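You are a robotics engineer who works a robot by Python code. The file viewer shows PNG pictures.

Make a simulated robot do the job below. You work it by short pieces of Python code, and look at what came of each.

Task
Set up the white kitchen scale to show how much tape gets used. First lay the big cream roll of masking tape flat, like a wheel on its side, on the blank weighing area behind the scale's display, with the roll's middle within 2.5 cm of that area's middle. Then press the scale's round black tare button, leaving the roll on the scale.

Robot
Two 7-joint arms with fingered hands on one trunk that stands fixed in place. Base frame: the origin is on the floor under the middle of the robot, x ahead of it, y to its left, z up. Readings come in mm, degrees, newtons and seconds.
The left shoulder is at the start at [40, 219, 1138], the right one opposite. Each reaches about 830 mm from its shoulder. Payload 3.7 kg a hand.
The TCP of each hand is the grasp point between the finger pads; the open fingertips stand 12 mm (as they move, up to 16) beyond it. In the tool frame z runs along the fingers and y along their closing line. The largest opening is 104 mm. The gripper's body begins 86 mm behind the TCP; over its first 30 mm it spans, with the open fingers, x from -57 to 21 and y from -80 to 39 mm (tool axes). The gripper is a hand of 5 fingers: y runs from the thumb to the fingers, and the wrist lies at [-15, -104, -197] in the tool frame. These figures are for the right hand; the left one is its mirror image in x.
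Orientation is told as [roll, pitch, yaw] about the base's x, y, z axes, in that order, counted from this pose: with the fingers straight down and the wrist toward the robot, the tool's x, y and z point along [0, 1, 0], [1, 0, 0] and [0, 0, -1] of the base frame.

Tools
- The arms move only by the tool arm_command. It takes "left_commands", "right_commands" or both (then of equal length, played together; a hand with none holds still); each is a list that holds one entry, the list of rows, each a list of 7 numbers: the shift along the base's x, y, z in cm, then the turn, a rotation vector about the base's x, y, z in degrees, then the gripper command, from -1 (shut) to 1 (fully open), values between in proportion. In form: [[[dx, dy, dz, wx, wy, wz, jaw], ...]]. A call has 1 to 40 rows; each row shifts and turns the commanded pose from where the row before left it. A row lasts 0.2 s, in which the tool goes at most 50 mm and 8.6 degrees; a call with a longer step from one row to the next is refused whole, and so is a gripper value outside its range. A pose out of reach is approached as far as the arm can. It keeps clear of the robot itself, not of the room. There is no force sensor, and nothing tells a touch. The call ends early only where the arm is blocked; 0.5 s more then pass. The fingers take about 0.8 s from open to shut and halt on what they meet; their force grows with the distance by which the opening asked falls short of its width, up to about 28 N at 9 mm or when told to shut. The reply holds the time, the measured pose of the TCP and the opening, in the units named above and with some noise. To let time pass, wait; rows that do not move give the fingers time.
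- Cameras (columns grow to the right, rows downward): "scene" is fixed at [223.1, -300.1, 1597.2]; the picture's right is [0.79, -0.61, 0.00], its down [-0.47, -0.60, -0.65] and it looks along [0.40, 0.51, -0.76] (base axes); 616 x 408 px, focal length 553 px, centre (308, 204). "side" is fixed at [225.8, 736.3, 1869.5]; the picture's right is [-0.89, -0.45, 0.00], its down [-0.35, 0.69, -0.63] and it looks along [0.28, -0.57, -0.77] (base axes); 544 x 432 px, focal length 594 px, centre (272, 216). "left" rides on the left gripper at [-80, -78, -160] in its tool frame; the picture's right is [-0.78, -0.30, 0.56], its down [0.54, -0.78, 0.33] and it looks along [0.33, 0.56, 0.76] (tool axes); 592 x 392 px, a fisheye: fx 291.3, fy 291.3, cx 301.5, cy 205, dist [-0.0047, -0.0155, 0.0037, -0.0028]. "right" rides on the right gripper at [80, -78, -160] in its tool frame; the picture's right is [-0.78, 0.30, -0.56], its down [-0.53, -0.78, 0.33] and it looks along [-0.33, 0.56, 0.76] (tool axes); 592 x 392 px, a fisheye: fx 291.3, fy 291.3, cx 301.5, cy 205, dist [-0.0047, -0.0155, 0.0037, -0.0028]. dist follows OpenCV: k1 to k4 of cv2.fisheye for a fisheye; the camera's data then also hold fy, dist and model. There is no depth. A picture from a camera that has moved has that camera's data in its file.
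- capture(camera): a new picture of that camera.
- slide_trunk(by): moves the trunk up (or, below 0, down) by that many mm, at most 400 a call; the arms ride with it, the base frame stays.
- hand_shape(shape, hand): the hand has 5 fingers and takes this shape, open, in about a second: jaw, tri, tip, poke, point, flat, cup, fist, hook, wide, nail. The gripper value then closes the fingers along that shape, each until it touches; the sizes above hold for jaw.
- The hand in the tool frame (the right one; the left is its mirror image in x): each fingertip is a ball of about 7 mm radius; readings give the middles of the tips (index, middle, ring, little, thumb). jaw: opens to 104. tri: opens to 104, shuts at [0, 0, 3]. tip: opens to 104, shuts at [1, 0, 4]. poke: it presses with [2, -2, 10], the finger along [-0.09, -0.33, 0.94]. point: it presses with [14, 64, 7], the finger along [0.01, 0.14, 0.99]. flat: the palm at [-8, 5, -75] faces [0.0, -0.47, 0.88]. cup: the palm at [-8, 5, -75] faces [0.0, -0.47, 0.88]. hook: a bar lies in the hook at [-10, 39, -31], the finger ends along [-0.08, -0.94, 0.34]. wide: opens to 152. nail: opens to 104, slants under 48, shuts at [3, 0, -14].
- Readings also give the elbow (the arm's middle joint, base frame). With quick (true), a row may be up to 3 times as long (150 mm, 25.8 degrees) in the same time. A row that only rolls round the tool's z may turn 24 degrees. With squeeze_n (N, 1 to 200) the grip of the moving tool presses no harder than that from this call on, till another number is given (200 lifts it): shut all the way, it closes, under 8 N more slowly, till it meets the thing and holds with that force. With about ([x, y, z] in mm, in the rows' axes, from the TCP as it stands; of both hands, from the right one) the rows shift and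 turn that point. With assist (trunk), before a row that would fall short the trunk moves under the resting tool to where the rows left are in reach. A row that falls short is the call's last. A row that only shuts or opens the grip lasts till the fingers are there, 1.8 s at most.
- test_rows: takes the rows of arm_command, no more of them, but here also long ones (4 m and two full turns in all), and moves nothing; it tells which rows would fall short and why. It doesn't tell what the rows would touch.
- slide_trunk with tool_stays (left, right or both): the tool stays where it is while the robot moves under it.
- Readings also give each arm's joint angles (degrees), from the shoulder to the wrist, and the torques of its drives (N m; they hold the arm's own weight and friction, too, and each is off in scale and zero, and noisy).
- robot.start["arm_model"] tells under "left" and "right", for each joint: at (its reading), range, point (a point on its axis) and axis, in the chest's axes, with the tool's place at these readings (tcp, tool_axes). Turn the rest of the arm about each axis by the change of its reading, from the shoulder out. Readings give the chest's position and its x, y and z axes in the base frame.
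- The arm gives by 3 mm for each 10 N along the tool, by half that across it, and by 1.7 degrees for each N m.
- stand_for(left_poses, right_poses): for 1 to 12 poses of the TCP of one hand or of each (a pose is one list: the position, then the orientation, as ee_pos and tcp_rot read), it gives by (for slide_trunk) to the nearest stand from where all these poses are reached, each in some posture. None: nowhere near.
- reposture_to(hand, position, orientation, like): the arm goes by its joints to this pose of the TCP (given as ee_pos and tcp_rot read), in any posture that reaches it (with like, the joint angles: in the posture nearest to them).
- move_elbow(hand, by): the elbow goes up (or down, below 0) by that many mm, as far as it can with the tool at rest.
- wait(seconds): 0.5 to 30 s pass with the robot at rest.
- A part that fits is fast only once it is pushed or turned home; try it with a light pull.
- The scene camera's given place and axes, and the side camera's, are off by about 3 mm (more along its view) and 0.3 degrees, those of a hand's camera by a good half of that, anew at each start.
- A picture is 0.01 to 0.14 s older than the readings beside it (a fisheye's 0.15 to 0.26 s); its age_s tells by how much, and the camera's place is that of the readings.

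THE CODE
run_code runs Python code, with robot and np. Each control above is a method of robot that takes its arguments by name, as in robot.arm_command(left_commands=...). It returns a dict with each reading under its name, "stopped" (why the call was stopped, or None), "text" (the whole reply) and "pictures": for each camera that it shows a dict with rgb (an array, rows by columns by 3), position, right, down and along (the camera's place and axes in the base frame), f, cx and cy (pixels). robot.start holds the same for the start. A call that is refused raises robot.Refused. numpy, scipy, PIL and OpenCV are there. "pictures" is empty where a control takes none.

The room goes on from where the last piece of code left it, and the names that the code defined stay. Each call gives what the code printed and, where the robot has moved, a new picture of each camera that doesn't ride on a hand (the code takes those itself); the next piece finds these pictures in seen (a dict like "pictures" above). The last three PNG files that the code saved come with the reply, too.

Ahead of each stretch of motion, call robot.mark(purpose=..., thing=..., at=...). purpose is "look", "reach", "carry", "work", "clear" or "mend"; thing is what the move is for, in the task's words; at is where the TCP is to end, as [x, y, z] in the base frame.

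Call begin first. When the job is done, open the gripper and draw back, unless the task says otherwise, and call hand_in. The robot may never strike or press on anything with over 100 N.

Request:
begin()

```text
The code runs in /workdir/runs/start0.
time_s: 0.0
left_ee_pos: [505.9, 320.5, 1058.3]
left_tcp_rot: [0.0, 0.1, 0.0]
left_width: 103.6
left_shape: jaw
left_fingertips: [[-6.6, 57.5, 2.6], [11.3, 58.8, 3.7], [28.0, 59.7, -0.1], [43.0, 56.6, -19.6], [0.5, -59.3, 1.5]]
left_joint angles: [70.3, 59.7, -40.4, 107.1, 65.2, -94.3, 34.6]
left_joint torques: [16.56, 4.7, 6.86, -0.48, -0.73, 1.04, 0.01]
left_elbow: [204.8, 487.5, 1094.0]
right_ee_pos: [545.8, -202.9, 1063.1]
right_tcp_rot: [0.0, 0.2, 0.0]
right_width: 103.8
right_shape: jaw
right_fingertips: [[5.7, 58.0, 3.4], [-11.2, 59.1, 4.5], [-28.0, 59.0, -0.1], [-42.2, 57.6, -19.1], [0.1, -58.5, 2.2]]
right_joint angles: [89.0, 45.2, -65.1, 101.5, -116.0, 91.2, -129.8]
right_joint torques: [12.6, 0.58, 7.76, 0.67, -0.38, -0.38, -0.03]
right_elbow: [275.8, -434.2, 1143.2]
trunk travel left (down, up): [-375.0, 96.0]
chest position: [2.6, 0.4, 1137.8]
chest axes: [[1.0, -0.0004, -0.0022], [0.0004, 1.0, -0.0005], [0.0022, 0.0005, 1.0]]
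at 0 s; pictures: scene, side
```

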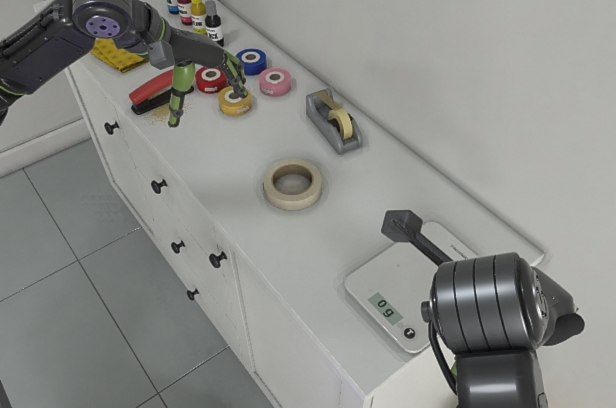

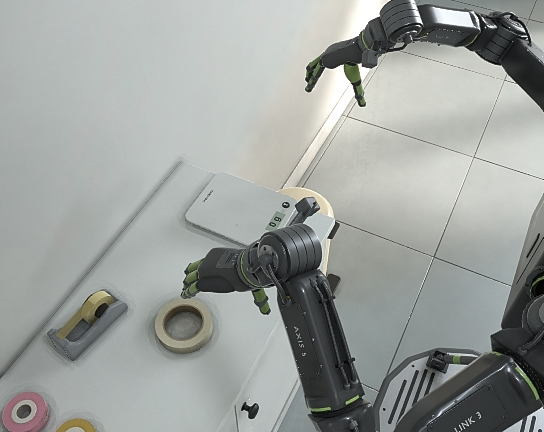

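```python
from PIL import Image
import cv2, json
S=robot.start
print(S.keys())
for k,v in S['pictures'].items():
    print(k,{a:b for a,b in v.items() if a!='rgb'})
def save(rgb,name,box=None,z=2):
    im=Image.fromarray(np.asarray(rgb).astype(np.uint8))
    if box: im=im.crop(box)
    im=im.resize((int(im.width*z),int(im.height*z)),Image.BICUBIC); im.save(name)
P0=dict(S['pictures'])
for c in ['left','right']:
    r=robot.capture(camera=c); P0[c]=r['pictures'][c]
    print(c,{a:b for a,b in P0[c].items() if a!='rgb'})
save(P0['left']['rgb'],'l.png');save(P0['right']['rgb'],'r.png')
save(P0['scene']['rgb'],'s.png',(240,130,560,400),4)
print(S['arm_model'])
```

```text
dict_keys(['stopped', 'text', 'time_s', 'left_ee_pos', 'left_tcp_rot', 'left_width', 'left_shape', 'left_fingertips', 'left_joint angles', 'left_joint torques', 'left_elbow', 'right_ee_pos', 'right_tcp_rot', 'right_width', 'right_shape', 'right_fingertips', 'right_joint angles', 'right_joint torques', 'right_elbow', 'trunk travel left (down, up)', 'chest position', 'chest axes', 'pictures', 'arm_model'])
scene {'position': array([ 223.1, -300.1, 1597.2]), 'right': array([ 0.7912, -0.6116,  0.    ]), 'down': array([-0.4658, -0.6025, -0.6481]), 'along': array([ 0.3964,  0.5128, -0.7616]), 'f': 553.0, 'cx': 308.0, 'cy': 204.0, 'age_s': 0.104}
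right {'position': array([ 468.1, -123.6, 1223.2]), 'right': array([ 0.2975, -0.7757,  0.5567]), 'down': array([-0.7776, -0.5351, -0.3302]), 'along': array([ 0.5541, -0.3346, -0.7623]), 'f': 291.3, 'cx': 301.5, 'cy': 205.0, 'fy': 291.3, 'dist': array([-0.0047, -0.0155,  0.0037, -0.0028]), 'model': 'fisheye', 'age_s': 0.216}
left {'position': array([ 427.5,  240.4, 1219.5]), 'right': array([-0.2972, -0.7757, -0.5568]), 'down': array([-0.7776,  0.5349, -0.3303]), 'along': array([ 0.554 ,  0.3347, -0.7622]), 'f': 291.3, 'cx': 301.5, 'cy': 205.0, 'fy': 291.3, 'dist': array([-0.0047, -0.0155,  0.0037, -0.0028]), 'model': 'fisheye', 'age_s': 0.221}
side {'position': array([ 225.8,  736.3, 1869.5]), 'right': array([-0.8937, -0.4487,  0.    ]), 'down': array([-0.3472,  0.6915, -0.6334]), 'along': array([ 0.2842, -0.5661, -0.7738]), 'f': 593.5, 'cx': 272.0, 'cy': 216.0, 'age_s': 0.053}
left {'position': array([ 427.5,  240.4, 1219.5]), 'right': array([-0.2972, -0.7757, -0.5568]), 'down': array([-0.7776,  0.5349, -0.3303]), 'along': array([ 0.554 ,  0.3347, -0.7622]), 'f': 291.3, 'cx': 301.5, 'cy': 205.0, 'fy': 291.3, 'dist': array([-0.0047, -0.0155,  0.0037, -0.0028]), 'model': 'fisheye', 'age_s': 0.221}
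right {'position': array([ 468.1, -123.6, 1223.2]), 'right': array([ 0.2975, -0.7757,  0.5567]), 'down': array([-0.7776, -0.5351, -0.3302]), 'along': array([ 0.5541, -0.3346, -0.7623]), 'f': 291.3, 'cx': 301.5, 'cy': 205.0, 'fy': 291.3, 'dist': array([-0.0047, -0.0155,  0.0037, -0.0028]), 'model': 'fisheye', 'age_s': 0.216}
{'left': {'at': [70.32, 59.74, -40.44, 107.12, 65.24, -94.3, 34.62], 'range': [[-66.0, 170.0], [-23.0, 147.0], [-147.0, 147.0], [2.0, 144.0], [-164.0, 164.0], [-115.0, 115.0], [-172.0, 172.0]], 'point': [[37.6, 150.1, 0.7], [37.6, 218.6, 0.8], [82.7, 300.8, -15.2], [203.8, 486.0, -42.0], [274.5, 447.5, 9.9], [395.6, 334.6, 120.5], [428.9, 334.6, 76.7]], 'axis': [[0.0, -1.0, -0.0005], [0.3348, -0.0005, 0.9423], [-0.4748, -0.8638, 0.1683], [0.4023, -0.3831, -0.8315], [-0.6083, 0.567, -0.5555], [-0.4528, -0.8226, -0.3438], [-0.6045, -0.0002, 0.7966]], 'slides': [False, False, False, False, False, False, False], 'tcp': [500.7, 319.7, -76.4], 'tool_axes': [[0.0003, 1.0, 0.0004], [1.0, -0.0003, 0.0033], [0.0033, 0.0004, -1.0]]}, 'right': {'at': [88.97, 45.24, -65.13, 101.49, -116.03, 91.23, -129.85], 'range': [[-66.0, 170.0], [-23.0, 147.0], [-147.0, 147.0], [2.0, 144.0], [-164.0, 164.0], [-115.0, 115.0], [-172.0, 172.0]], 'point': [[37.6, -151.2, 0.6], [37.6, -219.7, 0.6], [104.5, -287.3, -0.5], [273.9, -432.2, 5.1], [336.9, -371.7, 44.5], [435.9, -218.9, 125.1], [469.2, -218.9, 81.2]], 'axis': [[0.0, -1.0, -0.0005], [-0.0158, 0.0005, -0.9999], [0.704, -0.7101, -0.0115], [-0.2843, -0.2966, 0.9117], [0.4975, 0.7672, 0.4048], [-0.6116, 0.6412, -0.4636], [0.6044, 0.0005, -0.7967]], 'slides': [False, False, False, False, False, False, False], 'tcp': [541.0, -203.8, -71.8], 'tool_axes': [[0.0001, 1.0, 0.0007], [1.0, -0.0001, 0.0032], [0.0032, 0.0007, -1.0]]}}
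at 0 s; pictures: l.png, r.png, s.png
```

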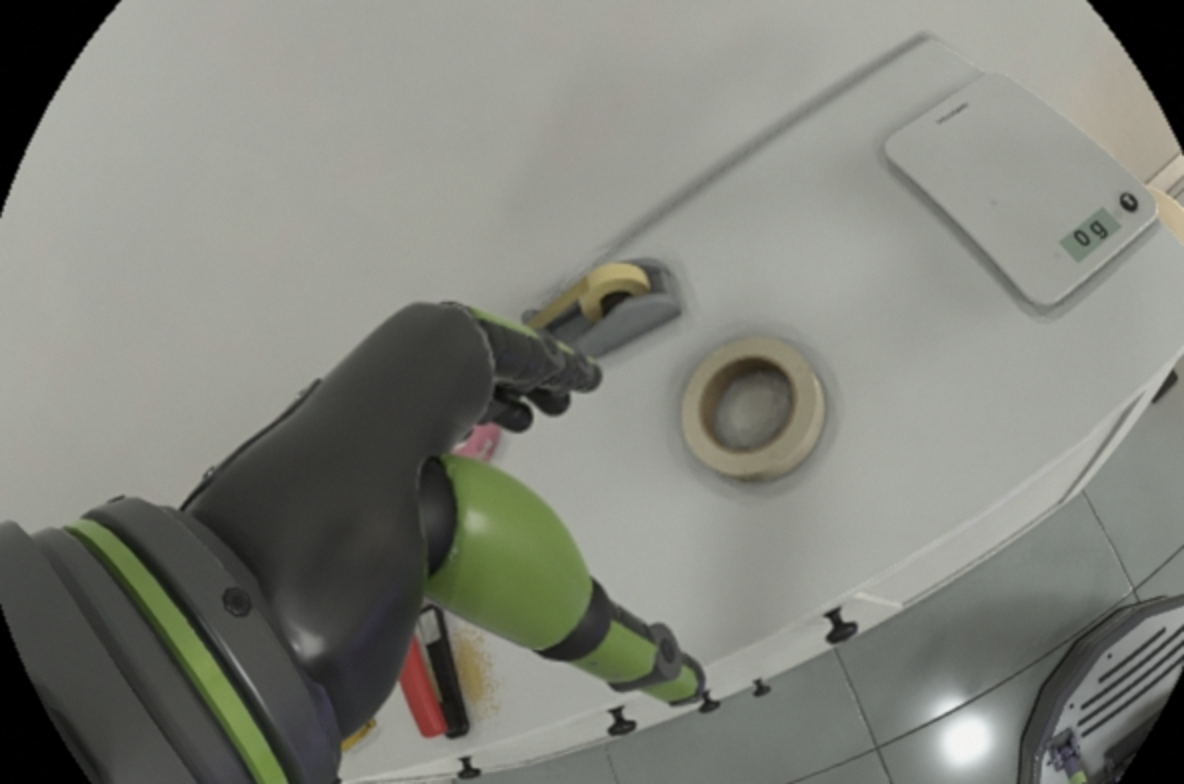

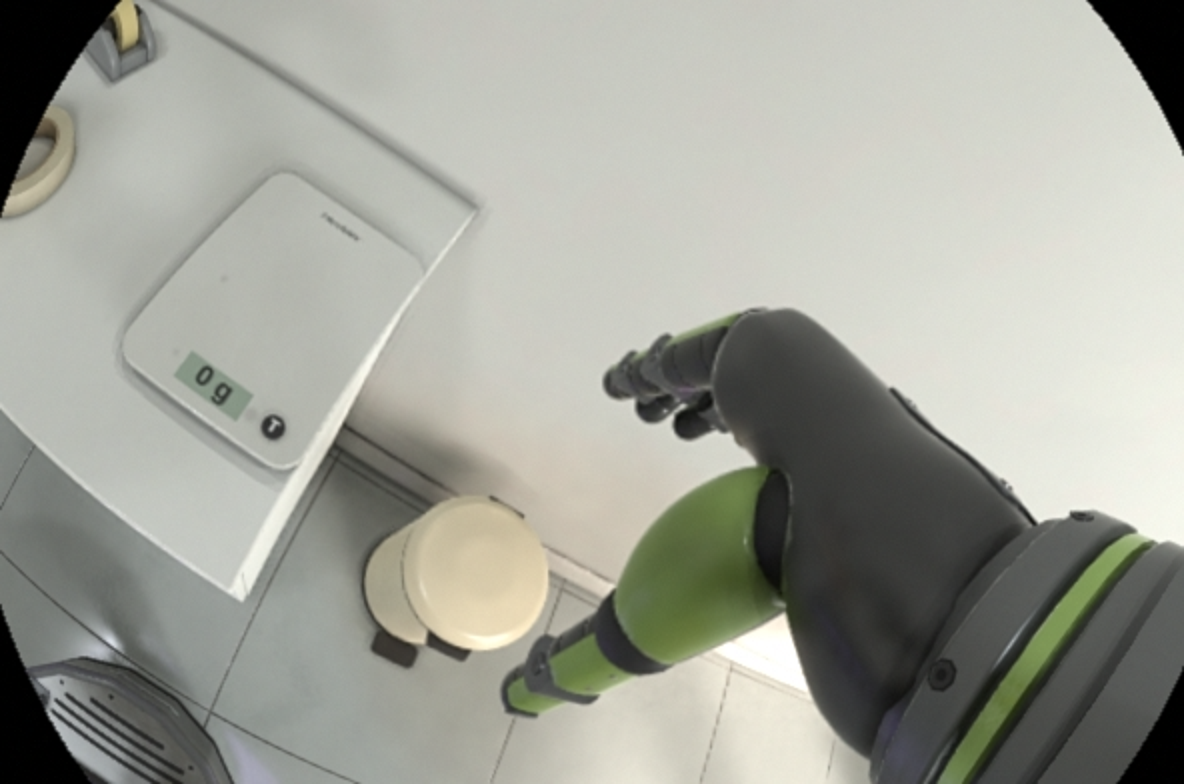

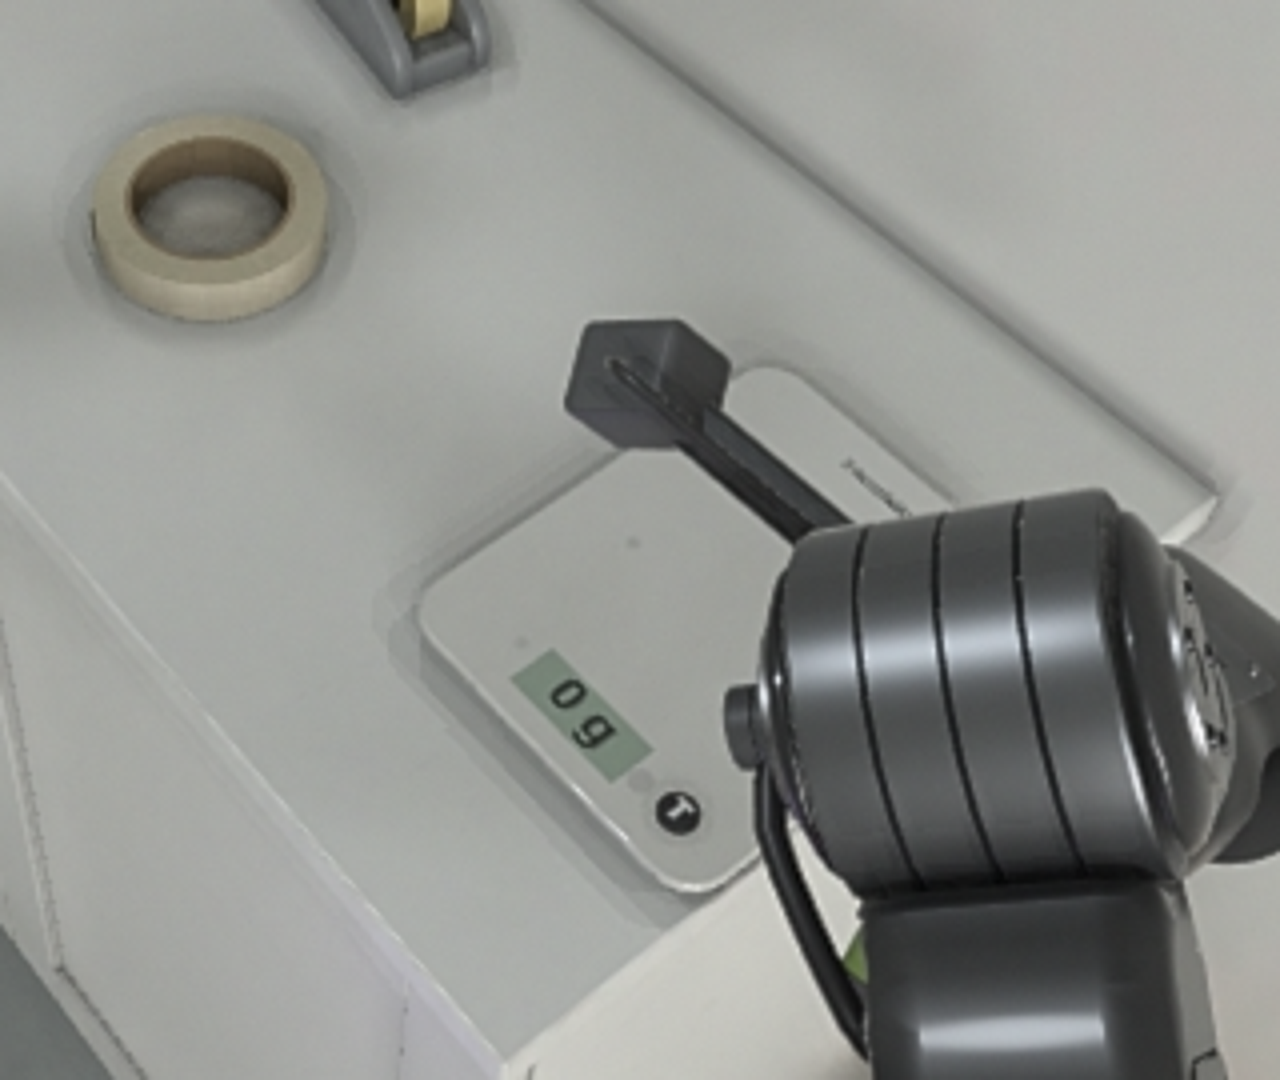

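```python
save(P0['side']['rgb'],'a.png',(140,150,350,370),5)
save(P0['left']['rgb'],'l.png',(320,0,592,260),4)
save(P0['right']['rgb'],'r.png',(0,40,260,310),4)
```

```text
at 0 s; pictures: a.png, l.png, r.png
```

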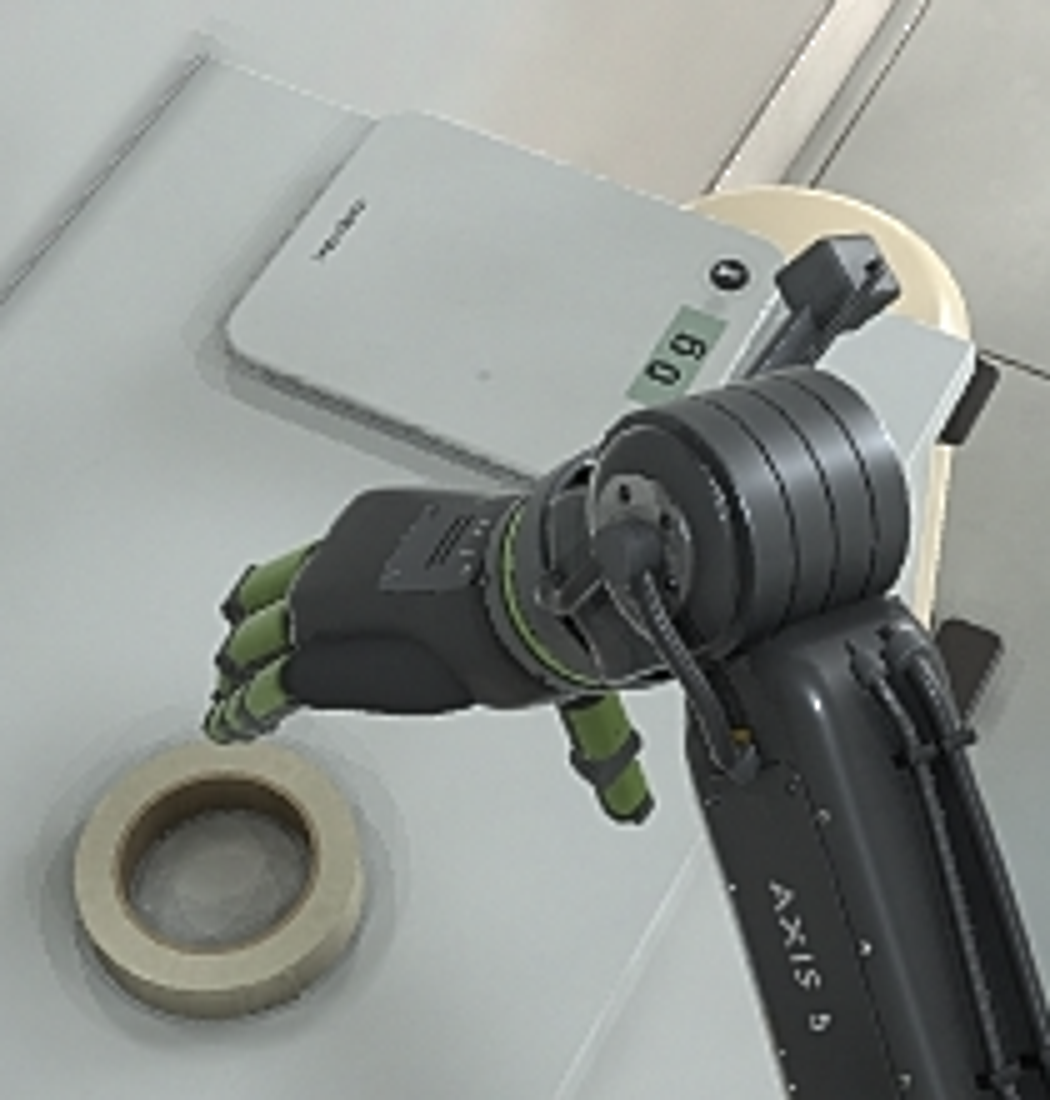

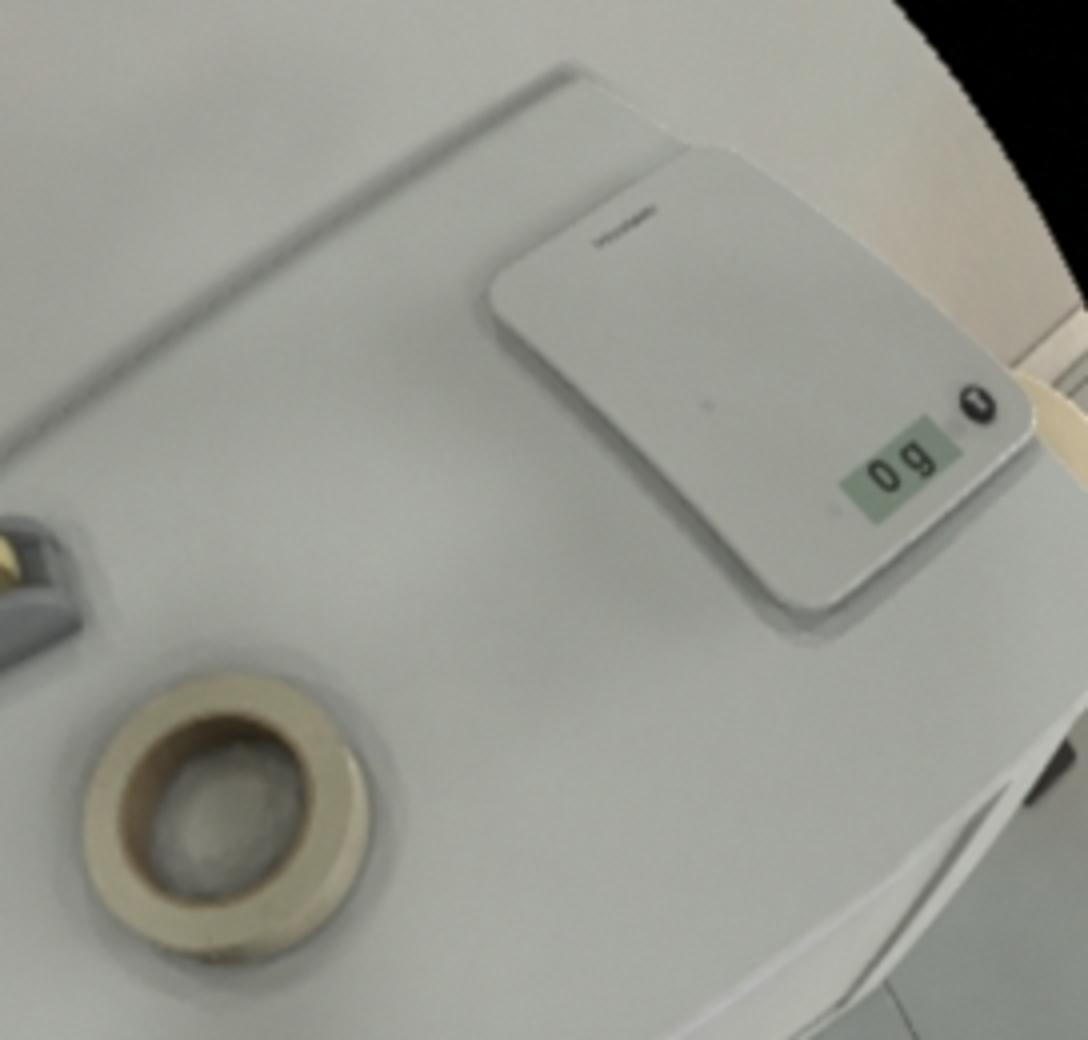

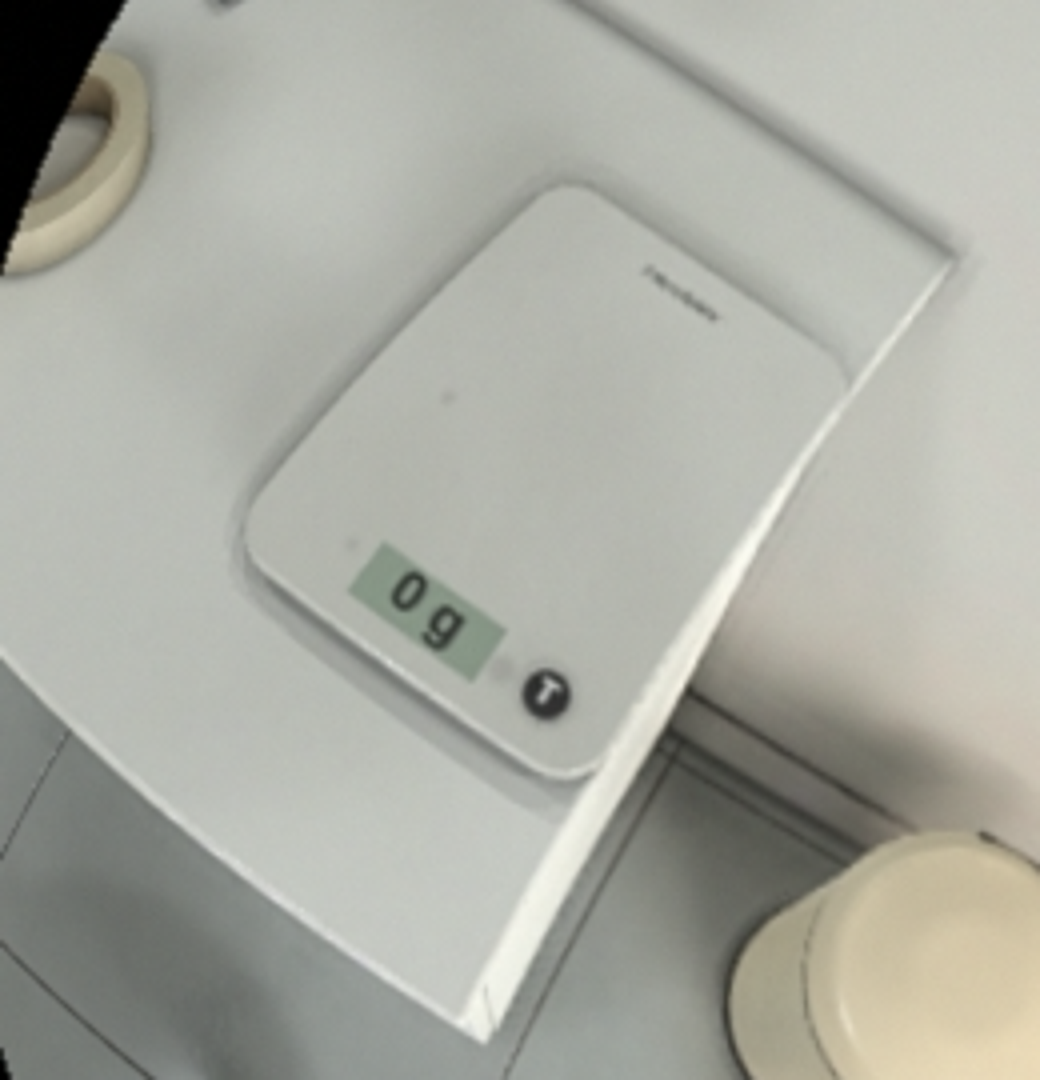

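```python
def ray(p,uv):
    u,v=uv
    x=(u-p['cx'])/p['f']; y=(v-p['cy'])/p.get('fy',p['f'])
    if p.get('model')=='fisheye':
        td=np.hypot(x,y); k=p['dist']; t=td
        for _ in range(20):
            t=td/(1+k[0]*t**2+k[1]*t**4+k[2]*t**6+k[3]*t**8)
        s=np.sin(t)/max(td,1e-9); d=np.array([x*s,y*s,np.cos(t)])
    else: d=np.array([x,y,1.])
    w=d[0]*np.array(p['right'])+d[1]*np.array(p['down'])+d[2]*np.array(p['along'])
    return np.array(p['position'],float),w/np.linalg.norm(w)
def proj(p,X):
    X=np.atleast_2d(X)-np.array(p['position'])
    x=X@p['right'];y=X@p['down'];z=X@p['along']
    if p.get('model')=='fisheye':
        r=np.hypot(x,y);t=np.arctan2(r,z);k=p['dist']
        td=t*(1+k[0]*t**2+k[1]*t**4+k[2]*t**6+k[3]*t**8)
        return np.c_[p['cx']+p['f']*td*x/r,p['cy']+p['fy']*td*y/r]
    return np.c_[p['cx']+p['f']*x/z,p['cy']+p['f']*y/z]
def tri(obs):
    A=np.zeros((3,3));b=np.zeros(3);R=[]
    for p,uv in obs:
        o,d=ray(p,uv);M=np.eye(3)-np.outer(d,d);A+=M;b+=M@o;R.append((o,M))
    X=np.linalg.solve(A,b)
    return X.round(1),[round(float(np.linalg.norm(M@(X-o))),1) for o,M in R]
def onz(p,uv,z):
    o,d=ray(p,uv);return o+d*(z-o[2])/d[2]
cs=lambda x,y:(P0['scene'],(240+x/4,130+y/4))
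ca=lambda x,y:(P0['side'],(140+x/5,150+y/5))
cl=lambda x,y:(P0['left'],(320+x/4,y/4))
cr=lambda x,y:(P0['right'],(x/4,40+y/4))
F={'button':[cs(678,813),ca(729,274),cl(977,404),cr(546,694)],
'spot':[cs(633,543),ca(484,375),cl(708,405),cr(448,397)],
'dispBL':[cs(553,648),cl(838,484),cr(383,541)],
'dispFL':[cs(511,679),cl(877,525),cr(348,588)],
'dispBR':[cs(654,749),ca(681,305),cl(925,413),cr(508,630)],
'dispFR':[cs(614,782),ca(727,322),cl(963,453),cr(474,683)],
'logoL':[cs(845,463),ca(318,257),cl(594,245),cr(645,269)],
'logoR':[ca(363,203),cl(656,209),cr(718,318)],
'tblBR':[cs(1217,497),ca(207,58),cl(577,68),cr(955,260)],
'tblFR':[cs(503,1062),ca(975,345),cr(463,1020)],
'rolltop':[cs(210,198),ca(218,864),cl(217,808)]}
for k,v in F.items(): print(k,*tri(v))
```

```text
button [594.6 -74.9 816.3] [3.1, 4.8, 2.2, 5.2]
spot [668.6  27.9 815.1] [3.6, 4.3, 2.7, 5.1]
dispBL [605.7  10.9 813.2] [3.5, 2.3, 4.3]
dispFL [582.6  10.6 813.4] [3.5, 1.8, 4.0]
dispBR [606.6 -49.3 815.6] [2.7, 4.4, 1.8, 5.0]
dispFR [583.4 -49.8 815.1] [2.8, 4.4, 2.1, 5.3]
logoL [772.2   1.9 814.5] [3.7, 4.9, 3.6, 5.4]
logoR [769.8 -36.4 817.3] [3.7, 1.5, 3.6]
tblBR [ 903.3 -105.1  793.8] [2.7, 2.2, 3.9, 4.8]
tblFR [ 480.6 -103.7  799.8] [2.1, 3.4, 3.4]
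rolltop [644.6 294.9 817.7] [2.5, 2.7, 3.9]
at 0 s; pictures: none, as the robot has not moved
```

```python
from scipy.optimize import least_squares
from scipy.spatial.transform import Rotation as Rot
names=['scene','side','left','right']
def adj(p,x):
    q=dict(p);R=Rot.from_rotvec(np.radians(x[3:6])).as_matrix()
    q['position']=np.array(p['position'])+x[:3]
    for k in ['right','down','along']: q[k]=R@np.array(p[k])
    return q
keys=list(F)
def nm(p): return [n for n in names if P0[n] is p][0]
def run(off):
    def res(x):
        C={n:adj(P0[n],x[6*i:6*i+6]) for i,n in enumerate(names)}
        r=[]
        for j,k in enumerate(keys):
            X=x[24+3*j:27+3*j]
            for p,uv in F[k]:
                r+=list((proj(C[nm(p)],X)[0]+off-np.array(uv))/(0.35 if k[:3] not in('tbl','log','rol') else 0.8))
        for i,n in enumerate(names):
            s=1 if i<2 else .55
            r+=list(x[6*i:6*i+3]/(3*s))+list(x[6*i+3:6*i+6]/(.25*s))
        return np.array(r)
    x0=np.r_[np.zeros(24),np.concatenate([tri(F[k])[0] for k in keys])]
    o=least_squares(res,x0);return o
for off in [0,0.5]:
    o=run(off);print(off,o.cost);print(o.x[:24].reshape(4,6).round(2))
    for j,k in enumerate(keys):print(k,o.x[24+3*j:27+3*j].round(1))
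o=run(0);C0={n:adj(P0[n],o.x[6*i:6*i+6]) for i,n in enumerate(names)}
def ortho(p,z,x0,x1,y0,y1,s=2):
    xs=np.arange(x1,x0,-1/s);ys=np.arange(y1,y0,-1/s)
    Y,X=np.meshgrid(ys,xs)
    uv=proj(p,np.c_[X.ravel(),Y.ravel(),np.full(X.size,z)]).reshape(X.shape+(2,)).astype(np.float32)-0.5
    im=cv2.remap(np.asarray(p['rgb']).astype(np.uint8),uv[...,0],uv[...,1],cv2.INTER_CUBIC)
    im=im.copy()
    for x in range(int(np.ceil(x0/50)*50),int(x1),50):
        r=int((x1-x)*s);cv2.line(im,(0,r),(8,r),(255,0,0),1);cv2.putText(im,str(x),(10,r+4),0,.4,(255,0,0))
    for y in range(int(np.ceil(y0/50)*50),int(y1),50):
        c=int((y1-y)*s);cv2.line(im,(c,0),(c,8),(255,0,0),1);cv2.putText(im,str(y),(c-10,20),0,.4,(255,0,0))
    return im
ims=[ortho(C0[n],815,540,820,-130,100,2) for n in names]
save(np.vstack([np.hstack(ims[:2]),np.hstack(ims[2:])]),'a.png',z=1)
ims=[ortho(C0[n],818,570,720,220,370,3) for n in names]
save(np.vstack([np.hstack(ims[:2]),np.hstack(ims[2:])]),'b.png',z=1)
```

```text
0 11.409426427974894
[[-1.15  1.71  1.76  0.23 -0.    0.14]
 [-1.19  0.75 -0.56  0.13  0.09 -0.14]
 [-0.92 -1.14 -0.7  -0.02  0.12 -0.07]
 [ 1.63  0.39  0.34  0.01 -0.11  0.01]]
button [592.  -71.9 818.7]
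spot [665.6  30.3 817.8]
dispBL [603.5  12.7 818.3]
dispFL [580.7  12.5 818.2]
dispBR [603.9 -46.5 818.2]
dispFR [581.  -47.1 817.5]
logoL [768.1   4.4 817.9]
logoR [767.5 -35.9 817.5]
tblBR [ 897.2 -101.6  798.5]
tblFR [ 479.5 -100.4  799.1]
rolltop [639.7 296.9 822.6]
0.5 12.110382786950352
[[-0.76  1.67  1.62  0.22 -0.03  0.15]
 [-1.34  0.77 -0.82  0.16  0.11 -0.16]
 [-1.22 -0.97 -0.75 -0.01  0.14 -0.07]
 [ 1.85  0.23  0.51  0.   -0.13  0.  ]]
button [592.5 -71.2 819.2]
spot [665.9  31.1 818.6]
dispBL [603.8  13.4 818.9]
dispFL [581.1  13.2 818.8]
dispBR [604.4 -45.8 818.8]
dispFR [581.5 -46.3 818. ]
logoL [768.3   5.2 818.8]
logoR [767.6 -35.  818.4]
tblBR [ 897.4 -100.7  799.5]
tblFR [480.1 -99.7 799.4]
rolltop [639.9 297.4 823.5]
at 0 s; pictures: a.png, b.png
```

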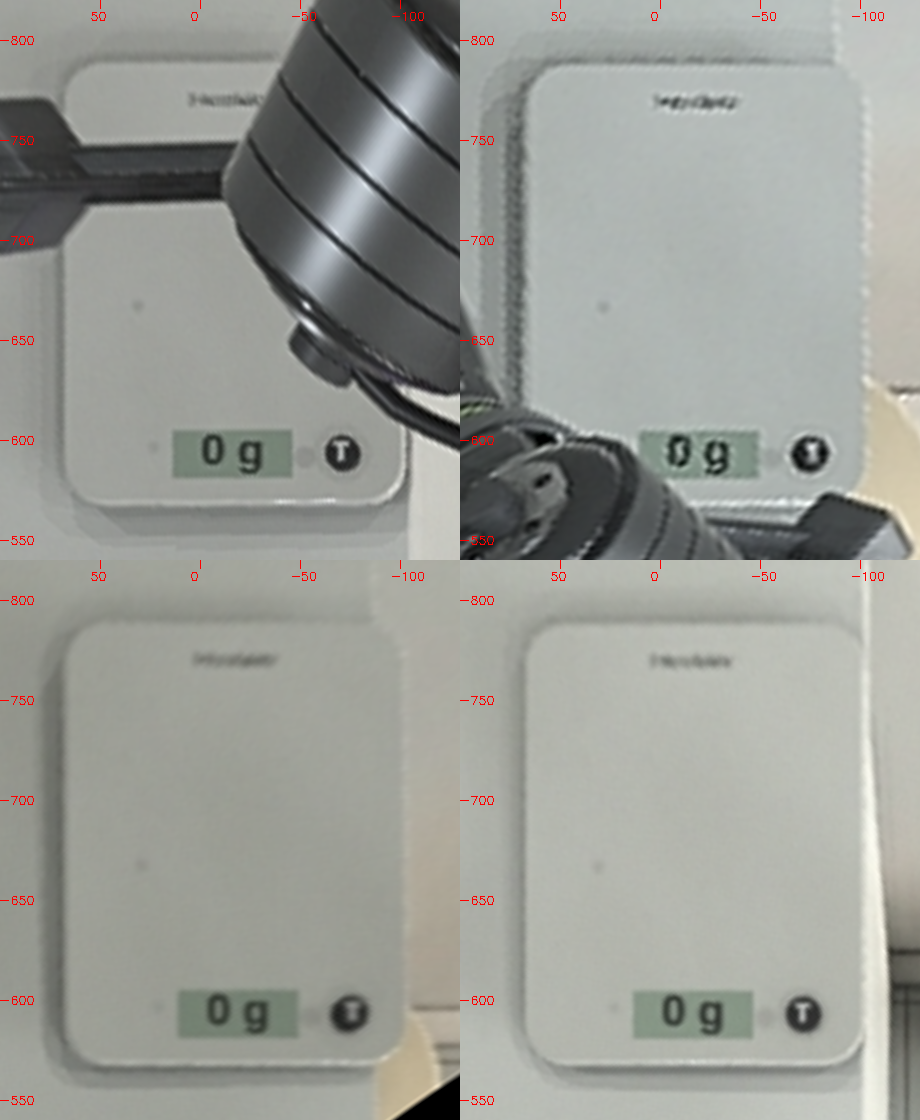

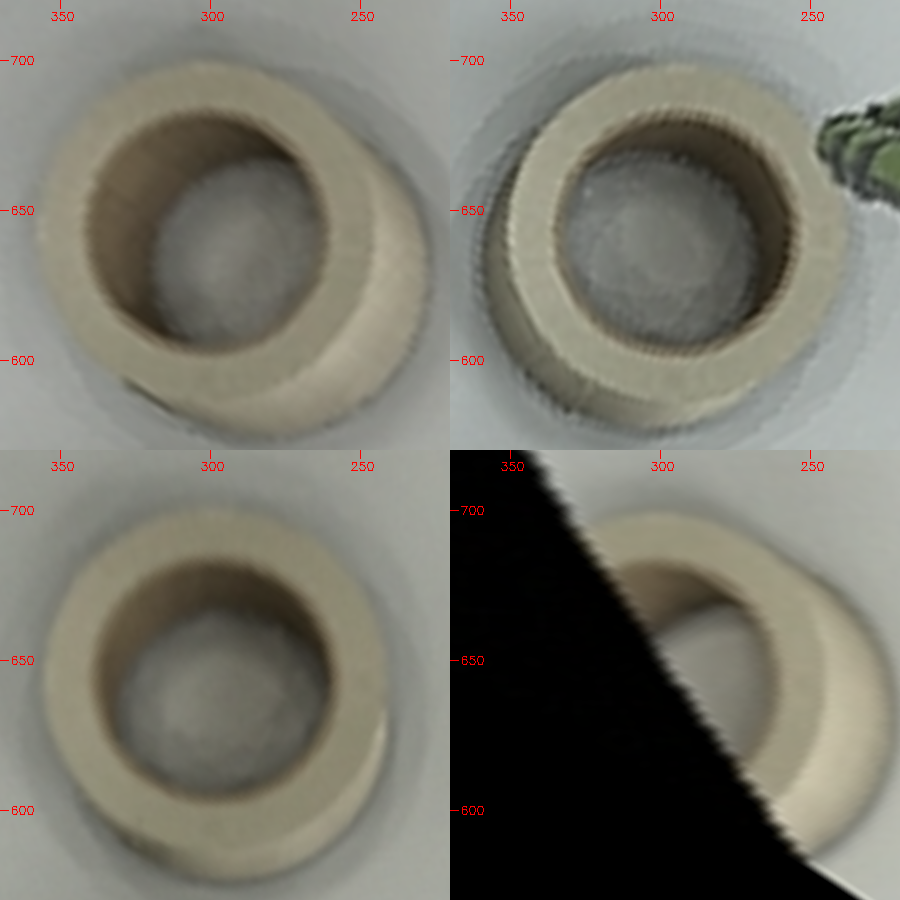

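```python
ims=[ortho(C0[n],799,480,900,150,620,1.3) for n in ['scene','side','left']]
save(np.hstack(ims[:2]),'a.png',z=1)
save(ims[2],'b.png',z=1.5)
for yaw in [0,-15,-25]:
    rows=[[13.4,-2.3,-15,0,0,yaw,1],[0,0,-9.4,0,0,0,1],[0,0,7,0,0,0,1],[5.6,-31.4,0,0,0,0,1],[0,0,-5.1,0,0,0,1]]
    r=robot.test_rows(left_commands=[rows]);print(yaw,r['text'])
r=robot.test_rows(right_commands=[[[4.6,13.1,-18,0,0,0,1],[0,0,-6,0,0,0,1]]]);print(r['text'])
print(robot.stand_for(left_poses=[[640,297,814,0,0,-20],[696,-17,833,0,0,-20],[696,-17,900,0,0,-20]],right_poses=[[592,-72,826,0,0,0]])['text'])
```

```text
0 every row is in reach
left fingertips at the last pose, as now bent (base frame): [[752.0, -23.0, 831.0], [753.0, -6.0, 830.0], [754.0, 11.0, 834.0], [751.0, 26.0, 853.0], [635.0, -17.0, 832.0]]
-15 every row is in reach
left fingertips at the last pose, as now bent (base frame): [[749.0, -38.0, 831.0], [754.0, -21.0, 830.0], [759.0, -5.0, 834.0], [760.0, 10.0, 853.0], [637.0, -2.0, 832.0]]
-25 every row is in reach
left fingertips at the last pose, as now bent (base frame): [[744.0, -47.0, 831.0], [752.0, -32.0, 830.0], [760.0, -17.0, 834.0], [764.0, -2.0, 853.0], [641.0, 8.0, 832.0]]
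every row is in reach
right fingertips at the last pose, as now bent (base frame): [[648.0, -66.0, 821.0], [649.0, -83.0, 820.0], [649.0, -100.0, 824.0], [647.0, -115.0, 843.0], [531.0, -72.0, 822.0]]
by: None
at 0 s; pictures: scene, side, a.png, b.png
```

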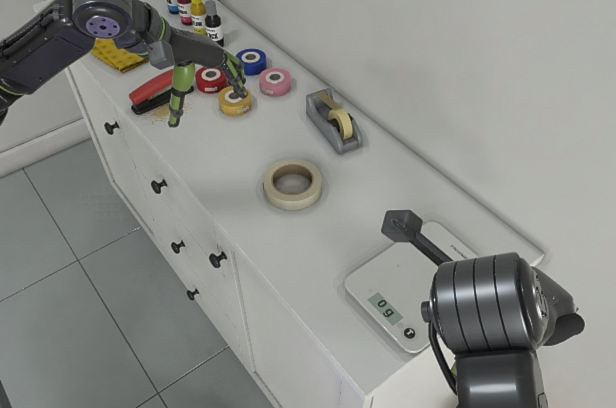

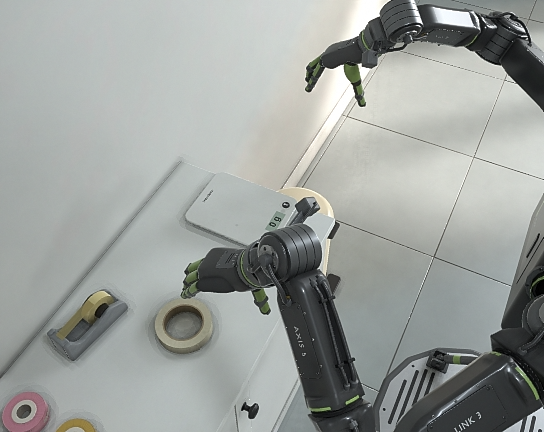

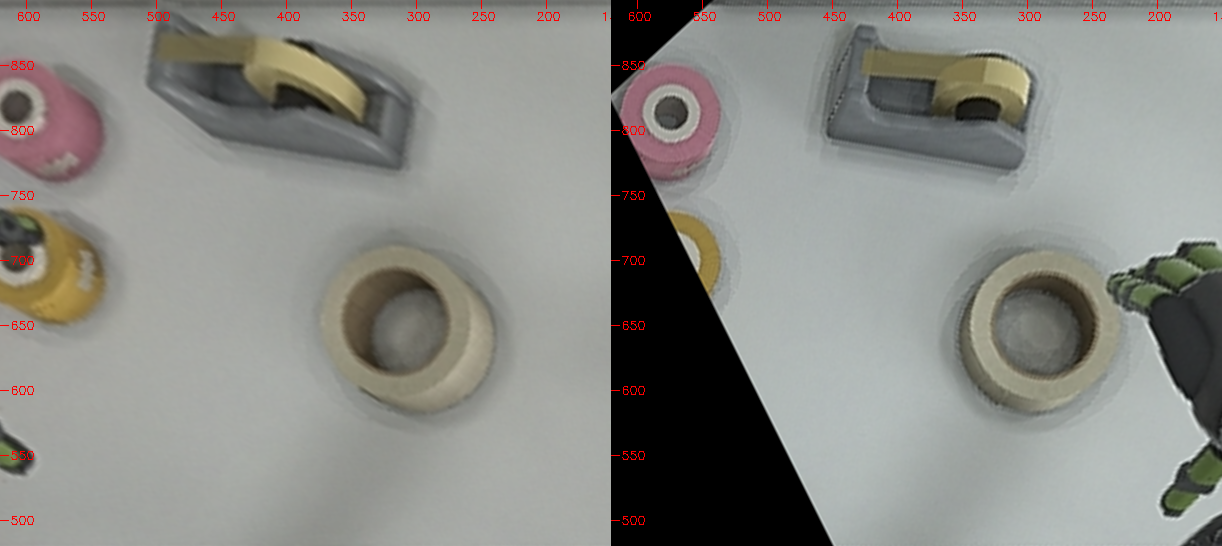

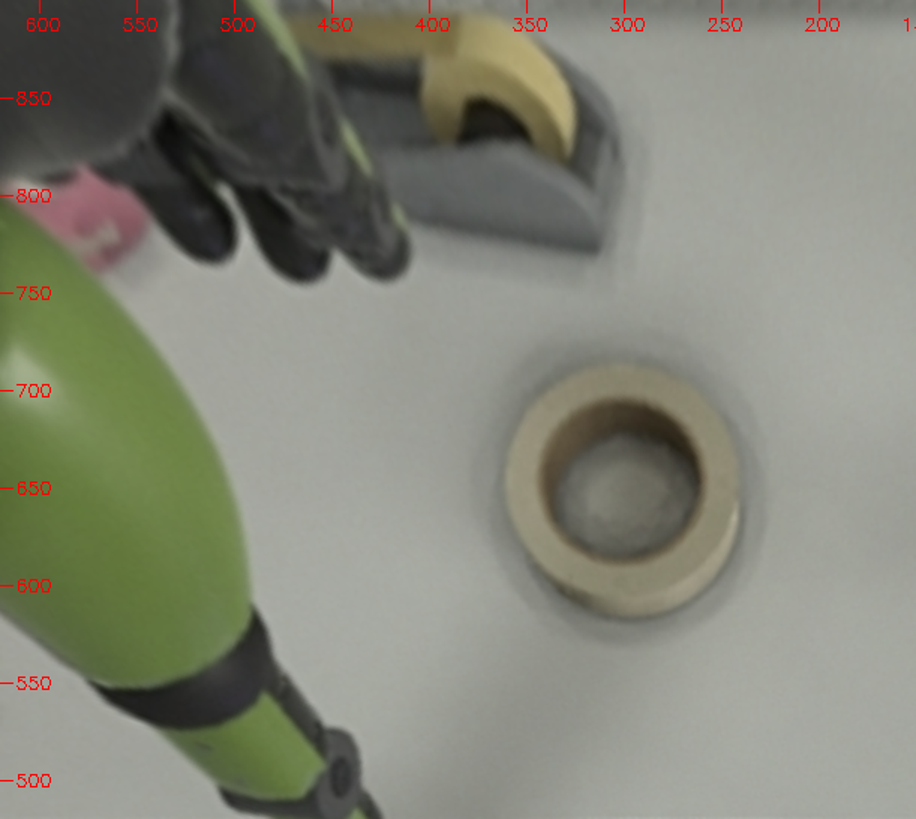

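```python
def show(r,h):
    print('t',r['time_s'],'stopped',r['stopped'])
    for k in ['ee_pos','tcp_rot','width','fingertips','joint angles','joint torques','elbow']: print(' ',k,r[h+'_'+k])
    print('  chest',r['chest position'])
def rows_path(pts,n,rot=(0,0,0),jaw=(1,1),ease=True):
    """smooth rows through waypoints (mm, first is the present place)"""
    from scipy.interpolate import PchipInterpolator
    pts=np.array(pts,float);s=np.r_[0,np.cumsum(np.linalg.norm(np.diff(pts,axis=0),axis=1))];s/=s[-1]
    f=PchipInterpolator(s,pts);t=np.linspace(0,1,n+1)
    if ease: t=0.5*t+0.5*(0.5-0.5*np.cos(np.pi*t))
    d=np.diff(f(t),axis=0)/10;dt=np.diff(t)
    return [[*map(float,d[i]),*map(float,np.array(rot)*dt[i]),float(jaw[0]+(jaw[1]-jaw[0])*t[i+1])] for i in range(n)]
yaw=-15
ex=np.array([-np.sin(np.radians(yaw)),np.cos(np.radians(yaw)),0]);ey=np.array([np.cos(np.radians(yaw)),np.sin(np.radians(yaw)),0])
roll=np.array([640,297,0.])
G=roll-3*ex+[0,0,814]
robot.mark(purpose='reach',thing='big cream roll of masking tape',at=[float(a) for a in G])
r=robot.hand_shape(shape='wide',hand='left');show(r,'left')
p=np.array(r['left_ee_pos'])
H=G+[0,0,58]
rows=rows_path([p,[600,301,965],H],7,rot=(0,0,yaw))
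r=robot.arm_command(left_commands=[rows]);show(r,'left')
c=robot.capture(camera='left');L1=c['pictures']['left'];save(L1['rgb'],'l.png')
```

```text
t 0.9 stopped None
  ee_pos [506.0, 320.8, 1057.9]
  tcp_rot [-0.1, 0.1, 0.0]
  width 148.7
  fingertips [[-6.2, 80.8, -12.3], [11.3, 82.5, -11.5], [28.6, 78.4, -13.0], [45.7, 74.0, -34.0], [-0.1, -82.9, -13.3]]
  joint angles [70.3, 59.8, -40.4, 107.1, 65.3, -94.3, 34.6]
  joint torques [16.46, 4.33, 6.76, -0.75, -0.74, 1.08, 0.05]
  elbow [204.8, 487.5, 1094.0]
  chest [2.5, 0.4, 1137.8]
t 3.5 stopped None
  ee_pos [638.8, 294.9, 873.7]
  tcp_rot [0.0, 0.2, -14.8]
  width 152.0
  fingertips [[-5.6, 81.8, -14.6], [10.9, 83.2, -12.5], [28.0, 84.6, -17.1], [45.5, 77.5, -38.2], [0.5, -84.4, -15.0]]
  joint angles [59.5, 41.0, -47.7, 72.2, 58.4, -64.7, 5.2]
  joint torques [21.34, 5.43, 6.39, 2.4, -0.3, 1.22, 0.0]
  elbow [262.4, 416.9, 1024.3]
  chest [3.1, -0.0, 1137.8]
at 4 s; pictures: scene, side, l.png
```

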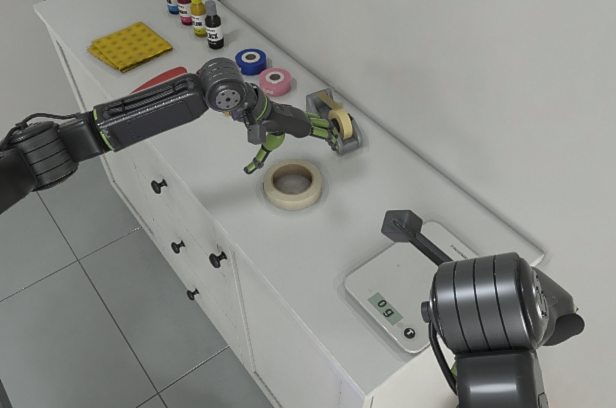

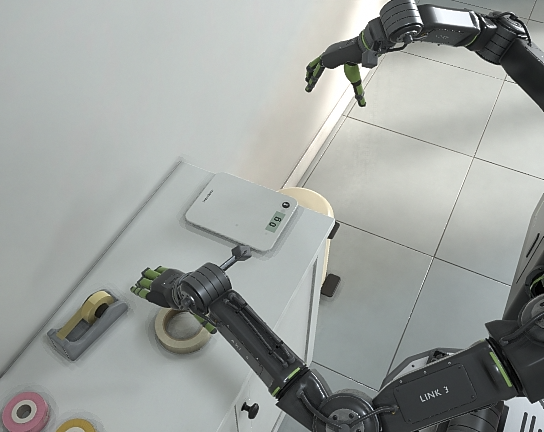

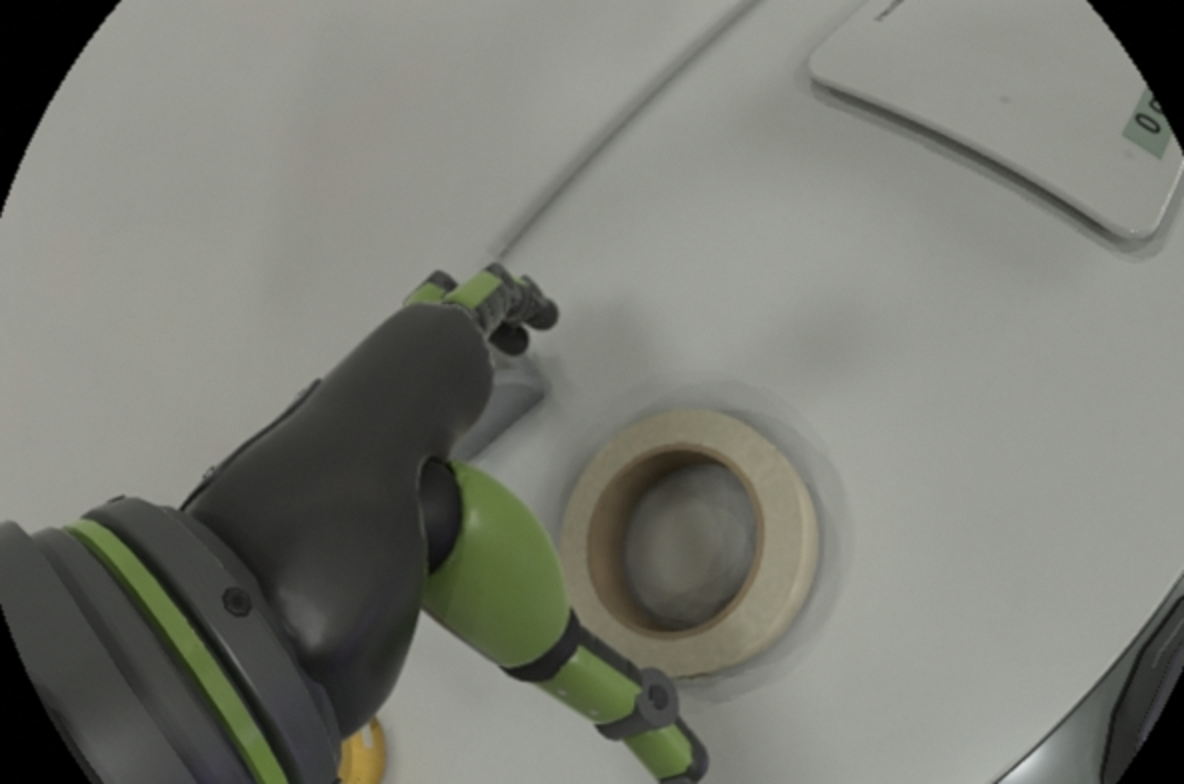

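```python
c=robot.capture(camera='left');L1=c['pictures']['left'];print(c['left_ee_pos'],c['left_tcp_rot'])
def circ(cx,cy,z,R,n=90):
    a=np.linspace(0,2*np.pi,n);return np.c_[cx+R*np.cos(a),cy+R*np.sin(a),np.full(n,z)]
def overlay(p,curves,box,z,name=None):
    im=Image.fromarray(np.asarray(p['rgb']).astype(np.uint8)).crop(box);im=np.array(im.resize((im.width*z,im.height*z),Image.BICUBIC))
    for cv in curves:
        for u,v in proj(p,cv): cv2.circle(im,(int(round((u-box[0])*z)),int(round((v-box[1])*z))),1,(255,0,0),-1)
    if name: Image.fromarray(im).save(name)
    return im
cur=[circ(640,297,823,55.5),circ(640,297,823,38),circ(640,297,799,38),circ(640,297,799,55.5)]
overlay(L1,cur,(260,180,440,360),5,'a.png')
ims=[ortho(L1,823,570,720,220,370,3),ortho(C0['scene'],823,570,720,220,370,3),ortho(C0['side'],823,570,720,220,370,3)]
save(np.hstack(ims),'b.png',z=1)
print(tri([(L1,(1005/2,99/2)),(C0['scene'],cs(633,543)[1]),(C0['side'],ca(484,375)[1])]))
```

```text
Traceback (most recent call last):
  File "code7", line 2, in <module>
    c=robot.capture(camera='left');L1=c['pictures']['left'];print(c['left_ee_pos'],c['left_tcp_rot'])
                                                                  ~^^^^^^^^^^^^^^^
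KeyError: 'left_ee_pos'
at 4 s; pictures: none, as the robot has not moved
```

```python
def circ(cx,cy,z,R,n=90):
    a=np.linspace(0,2*np.pi,n);return np.c_[cx+R*np.cos(a),cy+R*np.sin(a),np.full(n,z)]
def overlay(p,curves,box,z,name=None):
    im=Image.fromarray(np.asarray(p['rgb']).astype(np.uint8)).crop(box);im=np.array(im.resize((im.width*z,im.height*z),Image.BICUBIC))
    for cv in curves:
        for u,v in proj(p,cv): cv2.circle(im,(int(round((u-box[0])*z)),int(round((v-box[1])*z))),1,(255,0,0),-1)
    if name: Image.fromarray(im).save(name)
    return im
cur=[circ(640,297,823,55.5),circ(640,297,823,38),circ(640,297,799,38),circ(640,297,799,55.5)]
overlay(L1,cur,(260,180,440,360),5,'a.png')
ims=[ortho(L1,823,570,720,220,370,3),ortho(C0['scene'],823,570,720,220,370,3),ortho(C0['side'],823,570,720,220,370,3)]
save(np.hstack(ims),'b.png',z=1)
print(tri([(L1,(1005/2,99/2)),(C0['scene'],cs(633,543)[1]),(C0['side'],ca(484,375)[1])]))
```

```text
(array([666.7,  30.4, 818.2]), [2.4, 1.2, 1.2])
at 4 s; pictures: a.png, b.png
```

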